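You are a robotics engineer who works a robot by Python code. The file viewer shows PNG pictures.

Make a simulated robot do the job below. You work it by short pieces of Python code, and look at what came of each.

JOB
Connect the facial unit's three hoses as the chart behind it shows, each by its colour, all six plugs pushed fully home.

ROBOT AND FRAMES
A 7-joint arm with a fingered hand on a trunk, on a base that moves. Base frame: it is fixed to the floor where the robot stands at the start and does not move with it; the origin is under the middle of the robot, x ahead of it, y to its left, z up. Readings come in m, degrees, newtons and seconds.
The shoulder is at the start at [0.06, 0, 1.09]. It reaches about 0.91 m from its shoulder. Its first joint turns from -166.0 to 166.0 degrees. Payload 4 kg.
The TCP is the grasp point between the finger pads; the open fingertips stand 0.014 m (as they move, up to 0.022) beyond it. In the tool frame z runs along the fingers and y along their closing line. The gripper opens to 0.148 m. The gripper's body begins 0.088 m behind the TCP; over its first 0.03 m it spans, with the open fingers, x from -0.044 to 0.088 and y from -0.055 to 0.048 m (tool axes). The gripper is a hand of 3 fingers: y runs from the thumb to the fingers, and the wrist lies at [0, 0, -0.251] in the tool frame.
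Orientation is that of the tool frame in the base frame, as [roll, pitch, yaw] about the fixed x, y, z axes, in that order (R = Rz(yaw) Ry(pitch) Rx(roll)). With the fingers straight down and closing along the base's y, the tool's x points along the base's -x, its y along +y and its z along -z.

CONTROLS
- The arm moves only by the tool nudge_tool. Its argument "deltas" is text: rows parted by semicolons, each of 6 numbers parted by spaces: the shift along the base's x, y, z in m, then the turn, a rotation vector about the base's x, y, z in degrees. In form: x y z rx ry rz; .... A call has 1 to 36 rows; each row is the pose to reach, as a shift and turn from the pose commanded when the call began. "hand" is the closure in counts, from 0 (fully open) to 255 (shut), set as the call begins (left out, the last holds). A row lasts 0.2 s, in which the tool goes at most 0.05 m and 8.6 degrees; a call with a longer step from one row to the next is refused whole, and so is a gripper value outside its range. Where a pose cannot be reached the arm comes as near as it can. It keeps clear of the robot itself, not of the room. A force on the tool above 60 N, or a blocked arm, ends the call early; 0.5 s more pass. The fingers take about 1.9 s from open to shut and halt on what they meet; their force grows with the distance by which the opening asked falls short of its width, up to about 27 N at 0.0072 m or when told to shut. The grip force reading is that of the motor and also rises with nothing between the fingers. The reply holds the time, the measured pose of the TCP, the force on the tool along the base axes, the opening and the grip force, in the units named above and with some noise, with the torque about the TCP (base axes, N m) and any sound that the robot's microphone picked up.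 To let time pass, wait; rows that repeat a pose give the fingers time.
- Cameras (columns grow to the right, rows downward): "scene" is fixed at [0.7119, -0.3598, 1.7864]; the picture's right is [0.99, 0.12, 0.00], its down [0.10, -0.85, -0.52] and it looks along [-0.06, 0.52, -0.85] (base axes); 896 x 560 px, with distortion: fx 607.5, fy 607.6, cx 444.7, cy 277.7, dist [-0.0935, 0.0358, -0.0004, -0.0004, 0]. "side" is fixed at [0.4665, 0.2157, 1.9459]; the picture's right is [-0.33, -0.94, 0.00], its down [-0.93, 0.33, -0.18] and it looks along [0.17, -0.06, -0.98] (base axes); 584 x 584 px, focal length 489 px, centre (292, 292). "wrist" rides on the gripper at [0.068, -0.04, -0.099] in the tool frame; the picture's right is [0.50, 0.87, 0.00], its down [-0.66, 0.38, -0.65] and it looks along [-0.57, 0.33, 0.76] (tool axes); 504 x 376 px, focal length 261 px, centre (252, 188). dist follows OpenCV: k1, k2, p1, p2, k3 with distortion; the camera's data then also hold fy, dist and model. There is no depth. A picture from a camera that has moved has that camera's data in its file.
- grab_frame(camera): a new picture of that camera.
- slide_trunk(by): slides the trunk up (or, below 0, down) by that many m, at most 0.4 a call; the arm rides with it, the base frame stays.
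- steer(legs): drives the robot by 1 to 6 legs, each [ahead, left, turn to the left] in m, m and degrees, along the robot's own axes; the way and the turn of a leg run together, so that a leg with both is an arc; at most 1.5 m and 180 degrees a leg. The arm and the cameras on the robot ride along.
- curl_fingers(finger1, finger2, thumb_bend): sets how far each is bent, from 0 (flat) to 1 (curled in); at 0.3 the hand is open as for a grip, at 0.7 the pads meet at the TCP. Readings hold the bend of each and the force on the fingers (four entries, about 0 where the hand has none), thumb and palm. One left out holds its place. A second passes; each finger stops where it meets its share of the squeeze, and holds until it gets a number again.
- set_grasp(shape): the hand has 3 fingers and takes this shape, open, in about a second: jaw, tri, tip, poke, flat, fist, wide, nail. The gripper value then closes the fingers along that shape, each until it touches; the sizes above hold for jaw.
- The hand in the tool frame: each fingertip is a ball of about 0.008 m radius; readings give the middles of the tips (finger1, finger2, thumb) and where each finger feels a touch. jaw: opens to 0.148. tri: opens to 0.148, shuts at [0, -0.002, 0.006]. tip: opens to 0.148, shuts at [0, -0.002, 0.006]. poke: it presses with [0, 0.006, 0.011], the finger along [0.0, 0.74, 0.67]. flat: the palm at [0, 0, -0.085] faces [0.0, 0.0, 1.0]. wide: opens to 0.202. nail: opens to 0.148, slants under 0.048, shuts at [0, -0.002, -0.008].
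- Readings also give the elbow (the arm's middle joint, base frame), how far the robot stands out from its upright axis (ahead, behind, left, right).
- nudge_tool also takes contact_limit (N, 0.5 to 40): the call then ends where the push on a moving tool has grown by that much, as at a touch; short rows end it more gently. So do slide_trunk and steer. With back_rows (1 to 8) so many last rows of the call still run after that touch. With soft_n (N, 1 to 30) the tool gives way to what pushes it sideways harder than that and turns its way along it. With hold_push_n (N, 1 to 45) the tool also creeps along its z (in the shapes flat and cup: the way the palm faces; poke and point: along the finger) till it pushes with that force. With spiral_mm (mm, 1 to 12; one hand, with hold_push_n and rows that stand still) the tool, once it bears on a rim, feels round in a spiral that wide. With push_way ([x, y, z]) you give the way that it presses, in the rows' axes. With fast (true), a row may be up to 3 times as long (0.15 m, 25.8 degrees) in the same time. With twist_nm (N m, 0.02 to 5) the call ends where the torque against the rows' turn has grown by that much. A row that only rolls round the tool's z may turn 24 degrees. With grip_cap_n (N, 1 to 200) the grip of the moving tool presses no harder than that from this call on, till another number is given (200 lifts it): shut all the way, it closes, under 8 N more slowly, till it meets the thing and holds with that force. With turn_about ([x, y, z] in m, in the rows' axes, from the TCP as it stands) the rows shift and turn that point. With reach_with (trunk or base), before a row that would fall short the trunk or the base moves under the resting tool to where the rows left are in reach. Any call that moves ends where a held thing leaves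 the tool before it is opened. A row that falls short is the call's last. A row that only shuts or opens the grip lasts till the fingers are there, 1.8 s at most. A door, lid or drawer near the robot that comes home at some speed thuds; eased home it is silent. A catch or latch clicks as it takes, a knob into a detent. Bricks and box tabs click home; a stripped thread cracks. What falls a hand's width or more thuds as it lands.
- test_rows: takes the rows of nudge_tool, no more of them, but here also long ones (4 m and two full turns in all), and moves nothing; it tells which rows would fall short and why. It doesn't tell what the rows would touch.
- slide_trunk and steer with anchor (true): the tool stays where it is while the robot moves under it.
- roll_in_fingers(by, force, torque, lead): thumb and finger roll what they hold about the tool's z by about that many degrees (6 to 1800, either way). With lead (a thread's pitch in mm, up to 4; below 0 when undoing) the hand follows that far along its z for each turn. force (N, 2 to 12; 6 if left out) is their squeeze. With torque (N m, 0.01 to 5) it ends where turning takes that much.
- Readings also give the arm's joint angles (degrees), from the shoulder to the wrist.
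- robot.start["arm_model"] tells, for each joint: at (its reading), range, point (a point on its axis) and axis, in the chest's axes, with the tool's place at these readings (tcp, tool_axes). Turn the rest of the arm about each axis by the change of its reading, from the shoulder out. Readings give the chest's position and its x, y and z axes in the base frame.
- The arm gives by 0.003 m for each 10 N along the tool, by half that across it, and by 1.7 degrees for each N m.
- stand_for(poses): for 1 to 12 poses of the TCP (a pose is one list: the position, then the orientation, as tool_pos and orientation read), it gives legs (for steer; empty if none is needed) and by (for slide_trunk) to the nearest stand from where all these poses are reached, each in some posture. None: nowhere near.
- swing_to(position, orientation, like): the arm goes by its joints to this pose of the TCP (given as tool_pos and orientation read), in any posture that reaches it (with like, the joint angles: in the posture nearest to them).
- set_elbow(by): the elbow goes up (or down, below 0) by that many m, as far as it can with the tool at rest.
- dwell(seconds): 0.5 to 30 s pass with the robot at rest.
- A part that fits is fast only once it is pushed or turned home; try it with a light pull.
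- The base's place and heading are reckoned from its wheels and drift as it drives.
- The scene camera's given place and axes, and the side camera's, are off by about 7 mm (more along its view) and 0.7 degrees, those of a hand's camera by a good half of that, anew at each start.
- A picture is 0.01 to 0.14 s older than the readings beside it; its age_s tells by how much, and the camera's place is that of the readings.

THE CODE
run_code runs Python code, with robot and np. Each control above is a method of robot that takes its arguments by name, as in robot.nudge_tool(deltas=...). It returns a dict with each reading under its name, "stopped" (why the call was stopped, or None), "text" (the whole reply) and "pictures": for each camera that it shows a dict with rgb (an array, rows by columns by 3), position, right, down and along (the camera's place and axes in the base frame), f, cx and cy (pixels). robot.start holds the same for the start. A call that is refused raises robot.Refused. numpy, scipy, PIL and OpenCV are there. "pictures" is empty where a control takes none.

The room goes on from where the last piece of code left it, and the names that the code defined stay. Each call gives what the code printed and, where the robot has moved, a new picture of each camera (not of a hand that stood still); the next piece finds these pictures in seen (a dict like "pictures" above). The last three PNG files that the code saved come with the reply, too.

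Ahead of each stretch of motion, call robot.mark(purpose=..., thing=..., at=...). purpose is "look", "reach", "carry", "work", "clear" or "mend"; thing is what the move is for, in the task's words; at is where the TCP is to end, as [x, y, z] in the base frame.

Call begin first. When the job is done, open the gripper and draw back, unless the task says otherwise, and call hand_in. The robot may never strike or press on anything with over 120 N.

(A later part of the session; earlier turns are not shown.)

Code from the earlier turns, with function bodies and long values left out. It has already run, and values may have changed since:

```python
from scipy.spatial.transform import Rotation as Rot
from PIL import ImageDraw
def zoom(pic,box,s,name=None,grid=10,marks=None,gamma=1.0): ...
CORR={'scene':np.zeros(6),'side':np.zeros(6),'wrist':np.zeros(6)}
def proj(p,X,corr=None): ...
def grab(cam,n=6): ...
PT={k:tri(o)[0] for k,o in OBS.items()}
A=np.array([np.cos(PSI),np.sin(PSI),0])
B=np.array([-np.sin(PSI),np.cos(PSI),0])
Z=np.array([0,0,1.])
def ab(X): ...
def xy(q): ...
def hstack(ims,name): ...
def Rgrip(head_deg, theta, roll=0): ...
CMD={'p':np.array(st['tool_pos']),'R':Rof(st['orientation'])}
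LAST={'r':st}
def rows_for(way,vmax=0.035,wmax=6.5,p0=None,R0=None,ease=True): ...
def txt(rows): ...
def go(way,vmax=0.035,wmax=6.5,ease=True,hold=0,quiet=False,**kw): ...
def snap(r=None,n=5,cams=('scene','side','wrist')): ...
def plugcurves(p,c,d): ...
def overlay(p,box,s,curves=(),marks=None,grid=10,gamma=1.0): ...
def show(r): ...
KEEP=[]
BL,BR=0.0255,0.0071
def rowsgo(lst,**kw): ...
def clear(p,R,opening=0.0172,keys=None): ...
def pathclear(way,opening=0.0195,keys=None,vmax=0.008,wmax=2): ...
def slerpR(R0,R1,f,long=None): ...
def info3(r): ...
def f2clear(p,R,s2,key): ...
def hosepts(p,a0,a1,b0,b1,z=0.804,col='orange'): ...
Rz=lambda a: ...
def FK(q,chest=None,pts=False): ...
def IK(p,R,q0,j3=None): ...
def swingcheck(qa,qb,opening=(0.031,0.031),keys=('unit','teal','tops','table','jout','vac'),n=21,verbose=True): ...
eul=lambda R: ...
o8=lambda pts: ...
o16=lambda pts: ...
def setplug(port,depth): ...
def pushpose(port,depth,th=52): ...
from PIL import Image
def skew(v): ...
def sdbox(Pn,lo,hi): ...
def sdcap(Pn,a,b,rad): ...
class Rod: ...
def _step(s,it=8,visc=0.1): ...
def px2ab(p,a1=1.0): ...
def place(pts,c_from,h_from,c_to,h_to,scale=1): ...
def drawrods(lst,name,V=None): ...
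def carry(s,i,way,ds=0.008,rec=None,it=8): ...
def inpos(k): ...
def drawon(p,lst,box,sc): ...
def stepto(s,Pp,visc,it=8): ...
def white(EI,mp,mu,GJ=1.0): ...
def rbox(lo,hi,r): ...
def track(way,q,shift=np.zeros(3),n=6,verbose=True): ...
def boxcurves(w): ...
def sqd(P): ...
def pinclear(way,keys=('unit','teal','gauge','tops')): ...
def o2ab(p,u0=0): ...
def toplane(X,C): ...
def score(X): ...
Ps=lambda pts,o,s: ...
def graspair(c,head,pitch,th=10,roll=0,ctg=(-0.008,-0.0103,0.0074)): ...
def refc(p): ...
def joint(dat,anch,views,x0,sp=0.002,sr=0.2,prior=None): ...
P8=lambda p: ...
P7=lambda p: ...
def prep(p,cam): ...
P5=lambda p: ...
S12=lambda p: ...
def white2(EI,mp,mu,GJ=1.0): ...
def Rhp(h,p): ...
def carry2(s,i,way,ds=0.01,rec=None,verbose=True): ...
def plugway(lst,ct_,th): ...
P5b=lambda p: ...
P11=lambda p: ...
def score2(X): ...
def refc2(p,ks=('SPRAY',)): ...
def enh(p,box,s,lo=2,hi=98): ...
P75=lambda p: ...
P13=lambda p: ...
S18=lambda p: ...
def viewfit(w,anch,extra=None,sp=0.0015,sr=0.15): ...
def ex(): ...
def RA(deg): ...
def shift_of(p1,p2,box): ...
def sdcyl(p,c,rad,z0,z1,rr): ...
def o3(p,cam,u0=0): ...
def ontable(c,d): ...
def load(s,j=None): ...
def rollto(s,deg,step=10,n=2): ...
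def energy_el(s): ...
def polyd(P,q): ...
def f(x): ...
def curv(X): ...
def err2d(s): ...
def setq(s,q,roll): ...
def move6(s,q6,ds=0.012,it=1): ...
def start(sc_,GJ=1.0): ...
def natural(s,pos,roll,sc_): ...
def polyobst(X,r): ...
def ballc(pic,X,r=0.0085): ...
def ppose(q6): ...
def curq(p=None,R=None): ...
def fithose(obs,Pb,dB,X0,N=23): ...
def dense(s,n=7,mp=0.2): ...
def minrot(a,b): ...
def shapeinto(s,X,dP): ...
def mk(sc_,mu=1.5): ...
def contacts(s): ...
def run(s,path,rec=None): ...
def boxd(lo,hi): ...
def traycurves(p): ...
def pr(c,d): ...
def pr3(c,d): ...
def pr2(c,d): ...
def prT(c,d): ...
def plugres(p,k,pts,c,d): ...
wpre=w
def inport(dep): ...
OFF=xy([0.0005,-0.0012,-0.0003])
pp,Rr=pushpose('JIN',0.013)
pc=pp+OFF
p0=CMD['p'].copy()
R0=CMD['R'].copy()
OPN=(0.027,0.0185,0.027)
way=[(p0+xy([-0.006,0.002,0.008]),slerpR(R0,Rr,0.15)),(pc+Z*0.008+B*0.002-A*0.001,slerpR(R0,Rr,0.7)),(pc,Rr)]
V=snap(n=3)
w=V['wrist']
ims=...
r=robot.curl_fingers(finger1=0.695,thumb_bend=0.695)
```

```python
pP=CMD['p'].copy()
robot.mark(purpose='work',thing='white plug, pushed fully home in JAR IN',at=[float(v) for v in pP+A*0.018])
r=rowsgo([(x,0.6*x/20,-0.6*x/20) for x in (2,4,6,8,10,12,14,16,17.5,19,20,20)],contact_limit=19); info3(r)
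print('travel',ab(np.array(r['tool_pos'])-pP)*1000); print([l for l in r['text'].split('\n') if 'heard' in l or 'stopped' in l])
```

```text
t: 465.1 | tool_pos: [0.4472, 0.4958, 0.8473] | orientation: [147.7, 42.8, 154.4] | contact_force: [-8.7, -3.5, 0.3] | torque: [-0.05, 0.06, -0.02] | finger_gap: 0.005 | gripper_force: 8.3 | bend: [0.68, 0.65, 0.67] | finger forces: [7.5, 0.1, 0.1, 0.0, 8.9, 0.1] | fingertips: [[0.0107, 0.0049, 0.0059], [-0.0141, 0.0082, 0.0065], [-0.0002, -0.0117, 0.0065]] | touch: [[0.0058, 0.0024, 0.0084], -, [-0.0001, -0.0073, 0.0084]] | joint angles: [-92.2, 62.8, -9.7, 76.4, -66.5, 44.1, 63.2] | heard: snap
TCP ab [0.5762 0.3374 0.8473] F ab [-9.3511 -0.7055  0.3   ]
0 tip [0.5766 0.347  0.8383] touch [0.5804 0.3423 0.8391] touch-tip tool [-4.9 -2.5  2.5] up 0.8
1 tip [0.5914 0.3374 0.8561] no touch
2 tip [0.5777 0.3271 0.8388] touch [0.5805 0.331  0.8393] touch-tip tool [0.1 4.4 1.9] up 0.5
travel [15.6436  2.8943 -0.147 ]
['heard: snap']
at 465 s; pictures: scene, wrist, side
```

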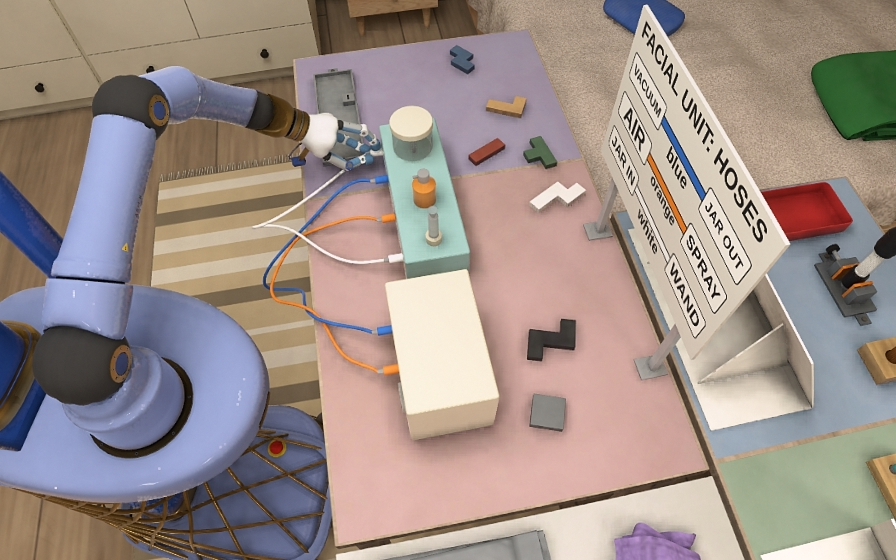

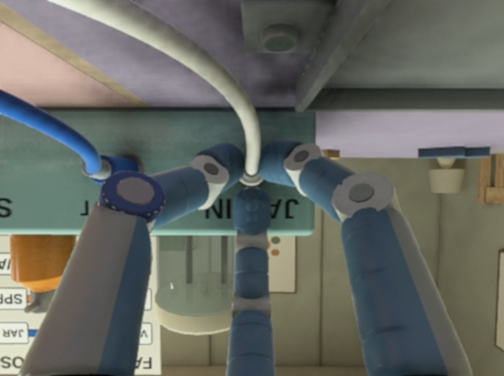

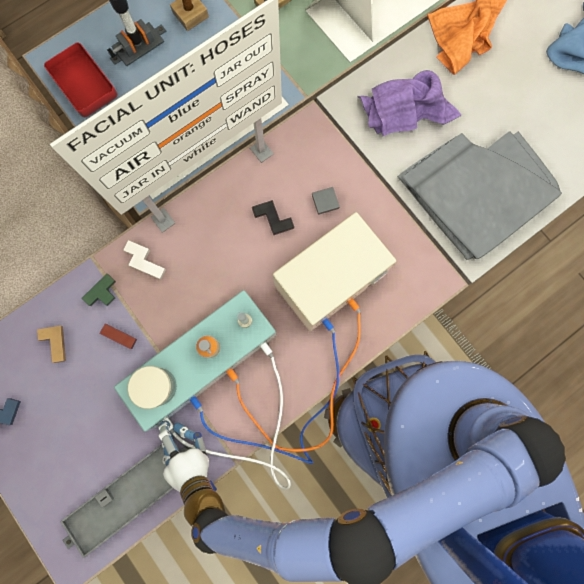

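```python
robot.mark(purpose='work',thing='white plug in JAR IN, light pull to check',at=[float(v) for v in CMD['p']-A*0.008])
r=rowsgo([(-2.5,0,0),(-5,0,0),(-7,0,0),(-8,0,0),(-8,0,0),(-8,0,0)]); info3(r)
print([l for l in r['text'].split('\n') if 'heard' in l or 'stopped' in l or 'mean' in l])
sc=grab('scene',3)
overlay(sc,(350,130,400,190),14,plugcurves(sc,PT['JIN']-A*(BL/2+0.0005),A)[:1]+plugcurves(sc,PT['JOUT']-A*(BL/2+0.0005),A)[:1],gamma=0.75).save('a.png')
```

```text
t: 466.6 | tool_pos: [0.4458, 0.4934, 0.8463] | orientation: [147.5, 42.9, 154.2] | contact_force: [0.2, -0.9, 1.5] | mean force: [-1.44, -1.63, -0.1] | torque: [0.01, -0.03, -0.01] | finger_gap: 0.0042 | gripper_force: 7.2 | bend: [0.67, 0.65, 0.7] | finger forces: [6.8, 0.0, 0.0, 0.1, 7.0, 0.0] | fingertips: [[0.0104, 0.0065, 0.0082], [-0.0146, 0.0093, 0.0057], [-0.0007, -0.0113, 0.0074]] | touch: [[0.0064, 0.0031, 0.0078], -, [0.0016, -0.0044, 0.0077]] | joint angles: [-92.8, 62.6, -10.0, 77.1, -66.8, 44.2, 64.0]
TCP ab [0.5741 0.3355 0.8463] F ab [-1.8655 -1.1183 -0.1   ]
0 tip [0.5771 0.3463 0.8367] touch [0.5778 0.3414 0.8383] touch-tip tool [-4.  -3.4 -0.4] up 1.6
1 tip [0.5893 0.3362 0.8564] no touch
2 tip [0.5768 0.3254 0.8378] touch [0.5779 0.3325 0.8387] touch-tip tool [2.3 6.9 0.3] up 1.0
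['mean force: [-1.44, -1.63, -0.1]']
at 467 s; pictures: scene, wrist, side, a.png
```

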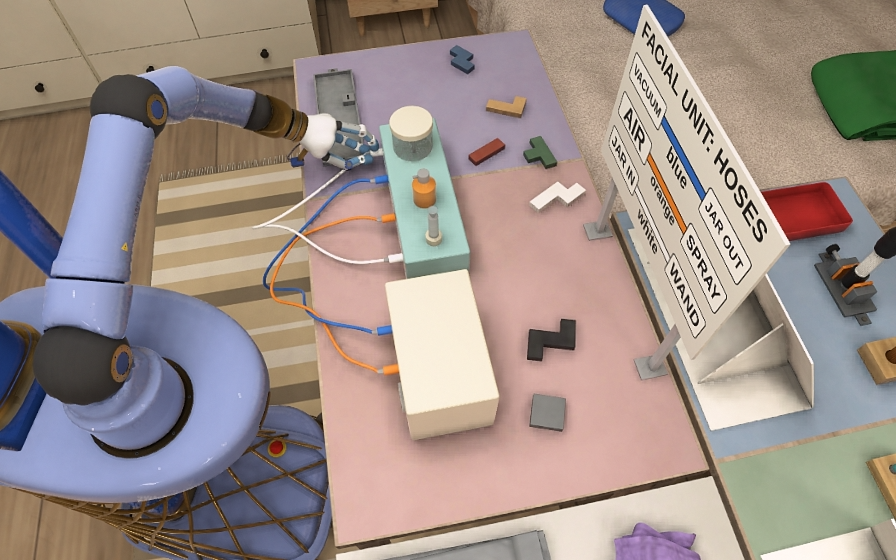

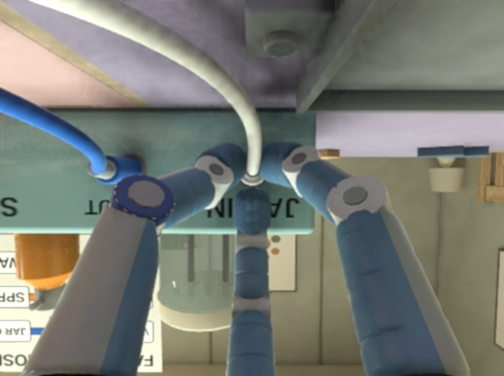

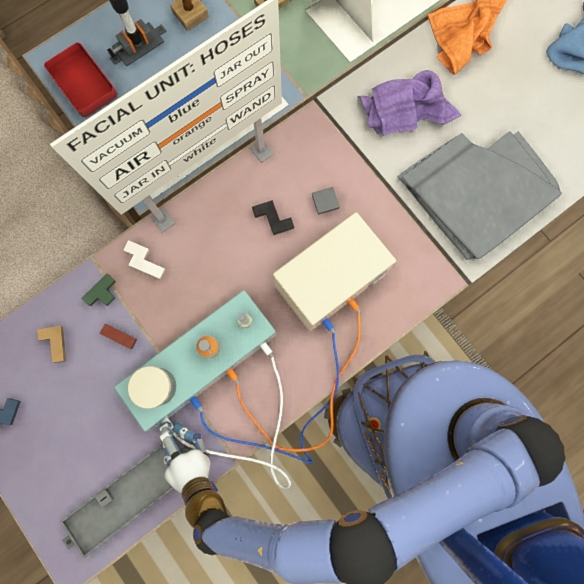

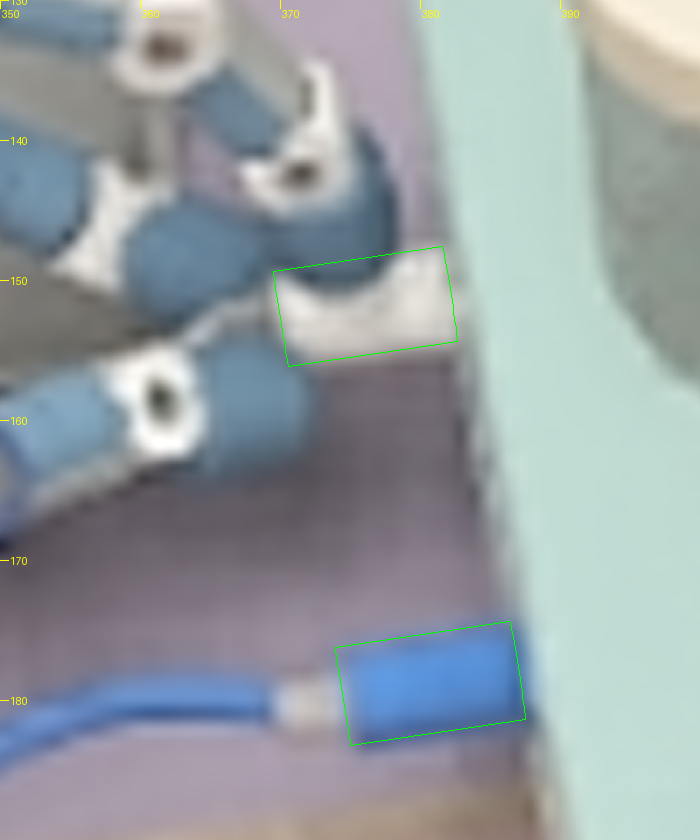

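```python
r=rowsgo([(-2,0,0),(-4,0,0),(-4,0,0),(-4,0,0)]); info3(r)
print([l for l in r['text'].split('\n') if 'heard' in l or 'stopped' in l or 'mean' in l])
sc=grab('scene',3)
overlay(sc,(350,130,400,190),14,plugcurves(sc,PT['JIN']-A*(BL/2+0.0005),A)[:1]+plugcurves(sc,PT['JOUT']-A*(BL/2+0.0005),A)[:1],gamma=0.75).save('a.png')
```

```text
t: 467.9 | tool_pos: [0.4422, 0.4922, 0.849] | orientation: [147.3, 42.9, 154.2] | contact_force: [-0.5, 1.1, 1.1] | mean force: [1.53, -0.21, 0.2] | torque: [0.01, 0.03, -0.03] | finger_gap: 0.0051 | gripper_force: 2.5 | bend: [0.67, 0.65, 0.7] | finger forces: [2.2, 0.0, 0.0, 0.1, 2.2, 0.0] | fingertips: [[0.0104, 0.0065, 0.0082], [-0.0146, 0.0093, 0.0057], [-0.0001, -0.0123, 0.0077]] | touch: [[0.0059, 0.0015, 0.0085], -, [0.0021, -0.0066, 0.0085]] | joint angles: [-93.2, 62.2, -10.1, 77.7, -66.9, 44.2, 64.5]
TCP ab [0.5703 0.3355 0.849 ] F ab [ 1.3949 -0.6628  0.2   ]
0 tip [0.5733 0.3463 0.8394] touch [0.5743 0.3397 0.8403] touch-tip tool [-4.5 -5.   0.3] up 0.9
1 tip [0.5855 0.3361 0.8591] no touch
2 tip [0.5726 0.3248 0.8395] touch [0.5739 0.3308 0.8397] touch-tip tool [2.2 5.7 0.8] up 0.3
['mean force: [1.53, -0.21, 0.2]']
at 468 s; pictures: scene, wrist, side, a.png
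```

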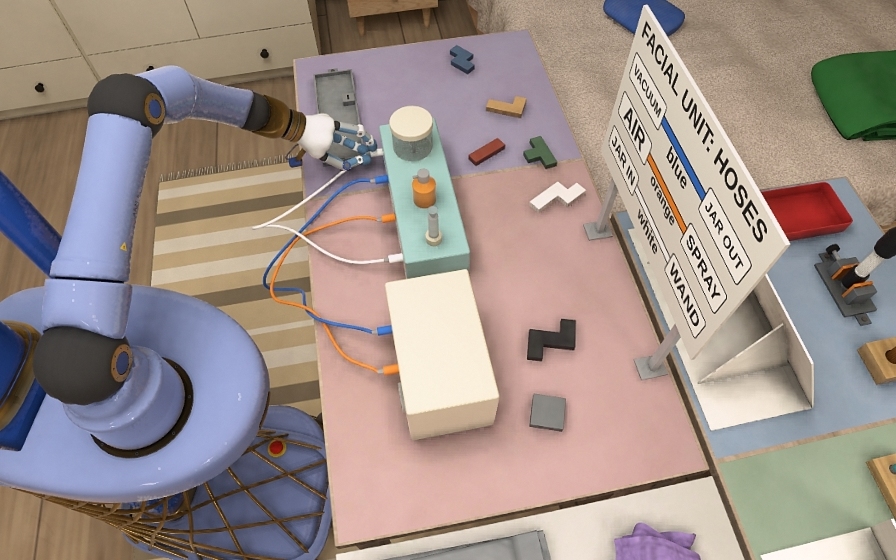

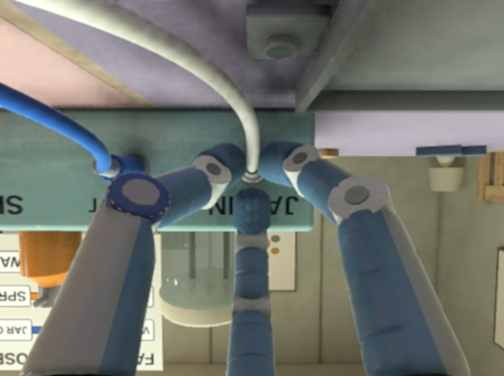

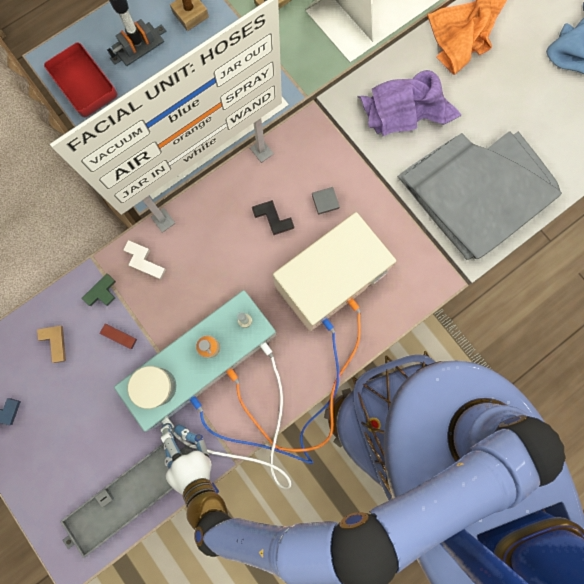

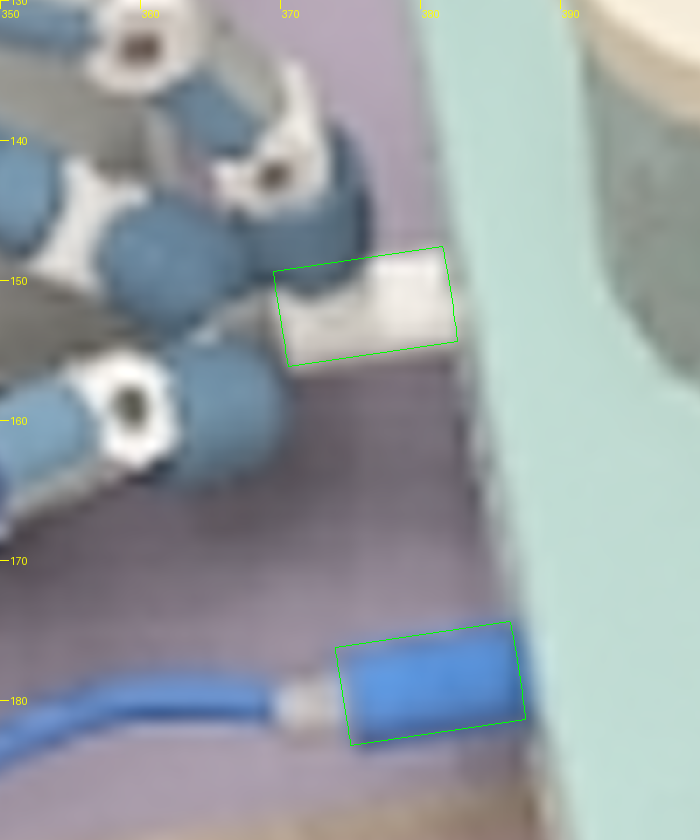

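```python
p0=CMD['p'].copy(); R0=CMD['R'].copy(); Ru=Rgrip(5,20,0)
w1=[(p0+xy([-0.010,0.001,0.026]),R0),(p0+xy([-0.04,0.003,0.075]),slerpR(R0,Ru,0.2))]
pe=xy([0.48,0.33,1.05]); w2=[(pe,Ru)]
rd=LAST['r']; q0=np.array(rd['joint angles']); sh=np.array(rd['tool_pos'])-FK(q0)[0]; track(w1+w2,q0,sh)
print(pathclear(w1,(0.027,0.0185,0.027),keys=('teal','tops','tray','bl','joutb')))
for t in np.linspace(0,1,5): print(clear(w1[-1][0]*(1-t)+pe*t,slerpR(w1[-1][1],Ru,t),(0.082,0.082,0.082),('teal','tops','tray','bl')))
tt=robot.test_rows(deltas=txt(rows_for(w1+w2,0.02,6)))['text']; print(tt[:80])
if 'every row' in tt:
    robot.mark(purpose='clear',thing='white plug in JAR IN',at=[float(v) for v in pe])
    r=robot.curl_fingers(finger1=0.60,thumb_bend=0.60); LAST['r']=r
    r=go(w1,vmax=0.016,wmax=6)
    if not r['stopped']: r=go(w2,vmax=0.022,wmax=6,hand=0)
```

```text
[0.559 0.336 0.873] [-94.1  58.6  -9.5  80.  -66.1  45.6  63.2] err 0 reach 0.471
[0.529 0.338 0.922] [-91.2  48.9  -3.3  84.4 -61.2  46.7  48.3] err 0 reach 0.453
[0.48 0.33 1.05] [-71.7  37.6  21.2  71.2 -33.6  67.7 -13.2] err 0 reach 0.514
{'teal': 14.8, 'tops': 40.1, 'tray': 16.9, 'bl': 15.7, 'joutb': 36.4}
{'teal': 86.1, 'tops': 32.6, 'tray': 61.0, 'bl': 55.9}
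{'teal': 105.3, 'tops': 43.3, 'tray': 92.8, 'bl': 95.0}
{'teal': 132.1, 'tops': 62.7, 'tray': 127.6, 'bl': 133.5}
{'teal': 162.6, 'tops': 86.0, 'tray': 165.8, 'bl': 171.4}
{'teal': 191.9, 'tops': 111.5, 'tray': 206.0, 'bl': 207.9}
every row is in reach
fingertips at the last pose, as now bent (base frame): [[0
t: 470.9 | tool_pos: [0.4035, 0.4829, 0.9227] | orientation: [156.4, 40.9, 165.8] | contact_force: [0.3, 0.2, -0.9] | torque: [0.01, 0.04, 0.02] | finger_gap: 0.0309 | gripper_force: 0.1 | bend: [0.6, 0.65, 0.6] | finger forces: [0.1, 0.1, 0.1, 0.0, 0.0, 0.0] | fingertips: [[0.0228, 0.0125, 0.0064], [-0.0146, 0.0093, 0.0057], [-0.0005, -0.0266, 0.0059]] | joint angles: [-91.5, 49.1, -3.6, 83.8, -60.8, 47.3, 48.2]
TCP ab [0.5306 0.3383 0.9227] F ab [ 0.3464  0.0999 -0.9   ]
t: 473.2 | tool_pos: [0.3575, 0.4608, 1.0516] | orientation: [180.0, 20.2, -157.8] | contact_force: [-0.5, 0.3, 0.6] | torque: [0.04, -0.02, 0.02] | finger_gap: 0.148 | gripper_force: 0.0 | bend: [0.3, 0.3, 0.3] | finger forces: [0.0, 0.0, 0.0, 0.0, 0.0, 0.0] | fingertips: [[0.0712, 0.0402, 0.0063], [-0.0711, 0.0404, 0.0056], [-0.0002, -0.082, 0.0063]] | joint angles: [-72.2, 37.6, 20.4, 70.6, -33.2, 68.0, -13.2]
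TCP ab [0.4801 0.3311 1.0516] F ab [-0.3859  0.4371  0.6   ]
at 473 s; pictures: scene, wrist, side
```

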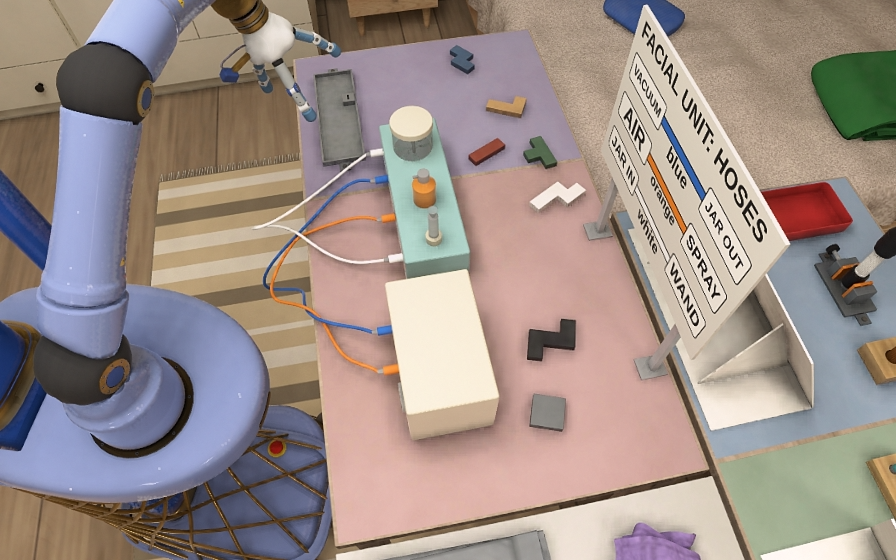

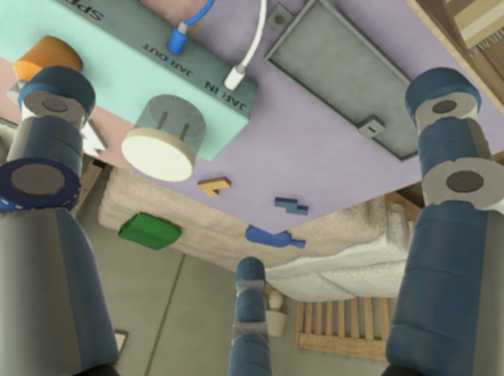

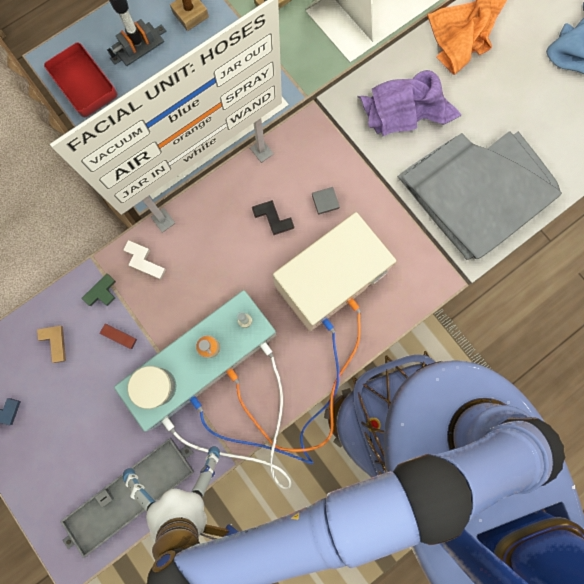

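```python
V=snap(n=6); rowsI=[]
for k,hh in (('scene',20),('side',17)):
    ims=[]
    for nm in ('JIN','JOUT','SPRAY','WAND','VAC','AIR'):
        cc=PT[nm]-A*(BL/2+0.0005); u,v=np.round(proj(V[k],cc))
        im=overlay(V[k],(u-hh,v-hh,u+hh,v+hh),140/hh,plugcurves(V[k],cc,A)[:1],grid=0); ImageDraw.Draw(im).text((4,4),nm,fill=(255,0,0)); ims.append(np.array(im.resize((280,280))))
    rowsI.append(np.hstack(ims))
Image.fromarray(np.vstack(rowsI)).save('a.png')
s0=prep(robot.start['pictures']['scene'],'scene'); d0=prep(robot.start['pictures']['side'],'side')
bl=lambda a,b:Image.fromarray(np.clip(np.dstack([a['rgbf'].mean(2),b['rgbf'].mean(2),b['rgbf'].mean(2)]),0,255).astype(np.uint8))
hstack([bl(s0,V['scene']).crop((280,0,800,560)).resize((780,840)),bl(d0,V['side']).crop((0,0,480,584)).resize((690,840))],'b.png')
for nm,bx in (('tray',(312,60,365,120)),('teal jar',(388,104,436,160)),('teal right end',(420,200,472,268)),('unit',(440,380,502,440)),('black piece',(524,315,580,365)),('square',(526,390,570,435)),('white piece',(526,178,590,214)),('chart',(620,50,760,300))):
    try: print(nm,shift_of(s0,V['scene'],bx))
    except Exception as e: print(nm,'n/a')
zoom(V['scene'],(590,0,800,370),2.4,grid=0).save('c.png')
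```

```text
tray [ 0.04 -0.05]
teal jar [ 0.23 -0.03]
teal right end [ 0.99 -0.22]
unit [ 0.01 -0.31]
black piece [0.02 0.02]
square [-0.64 -1.35]
white piece [ 0.   -0.03]
chart [ 0. -0.]
at 473 s; pictures: a.png, b.png, c.png
```

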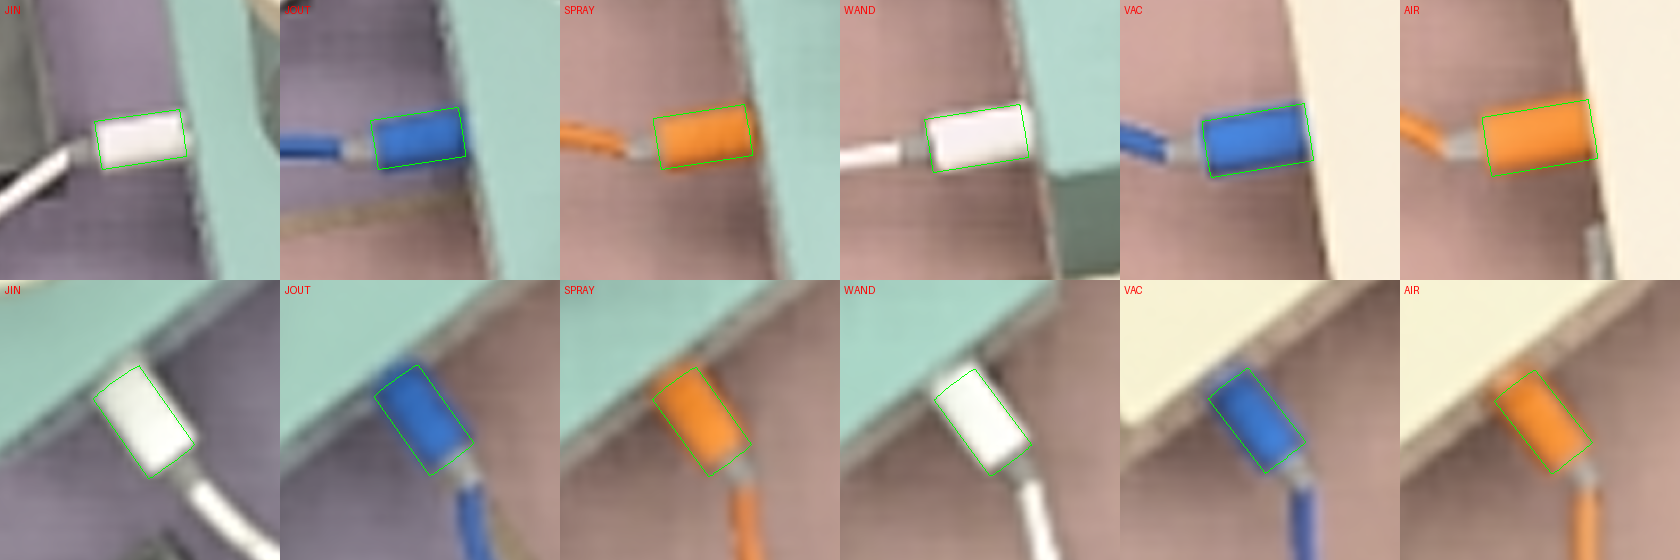

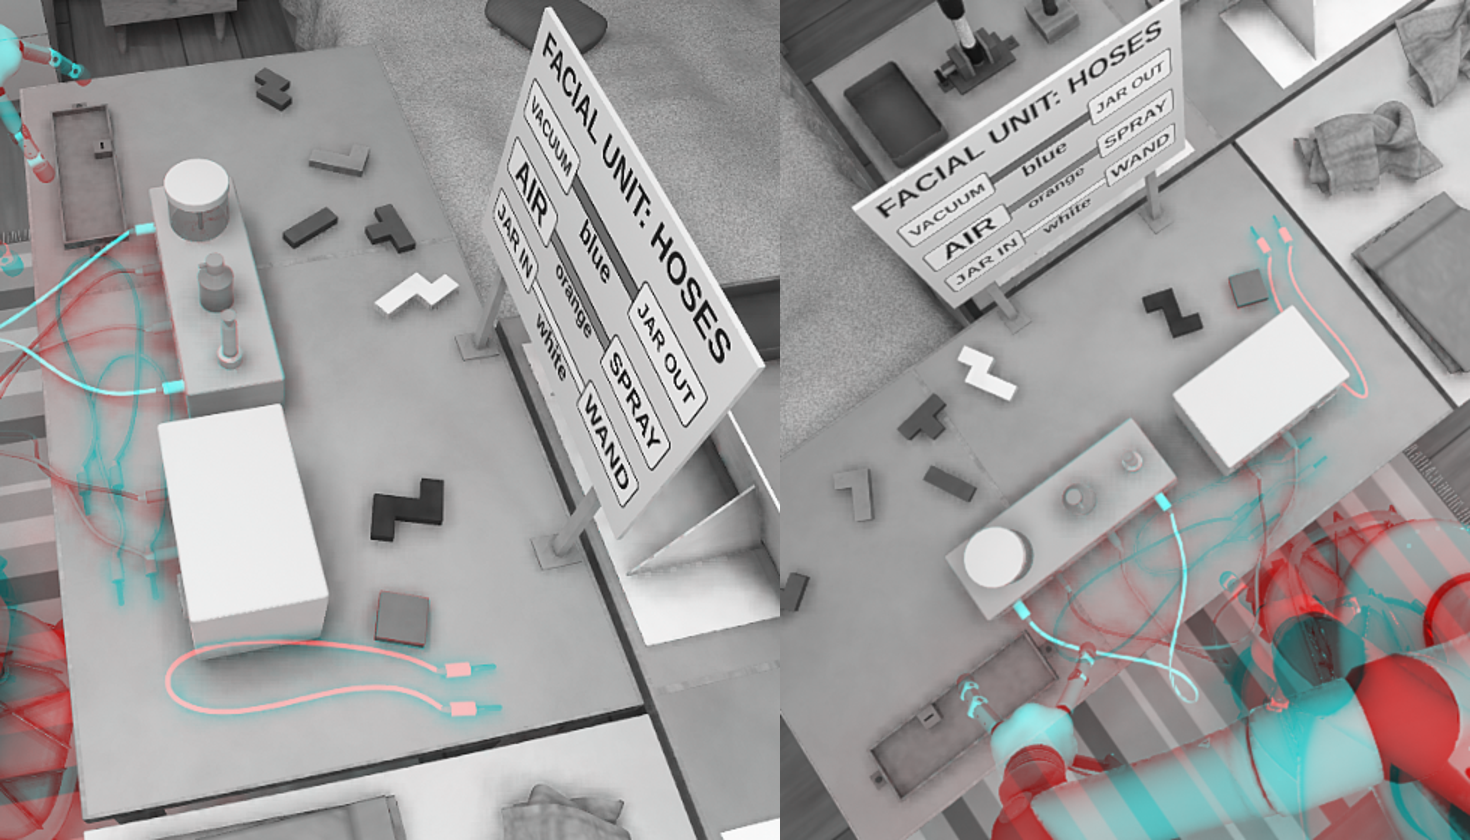

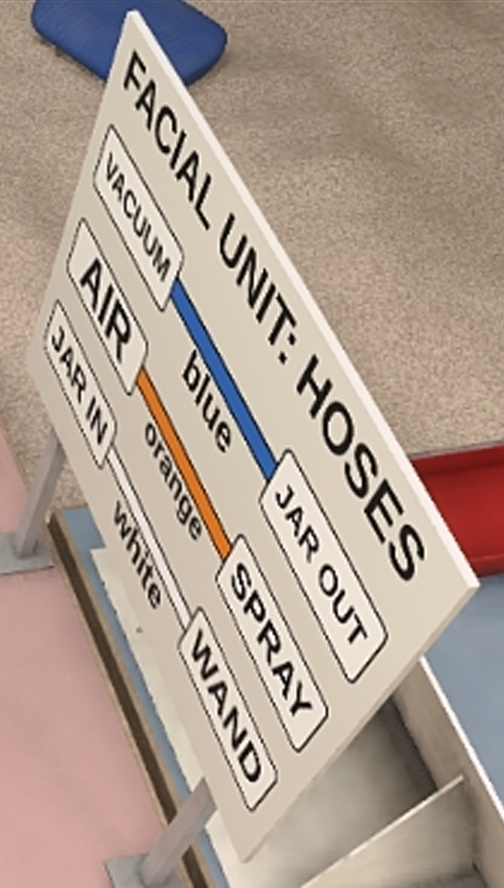

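Request:
hand_in()

```text
Handed in.
```

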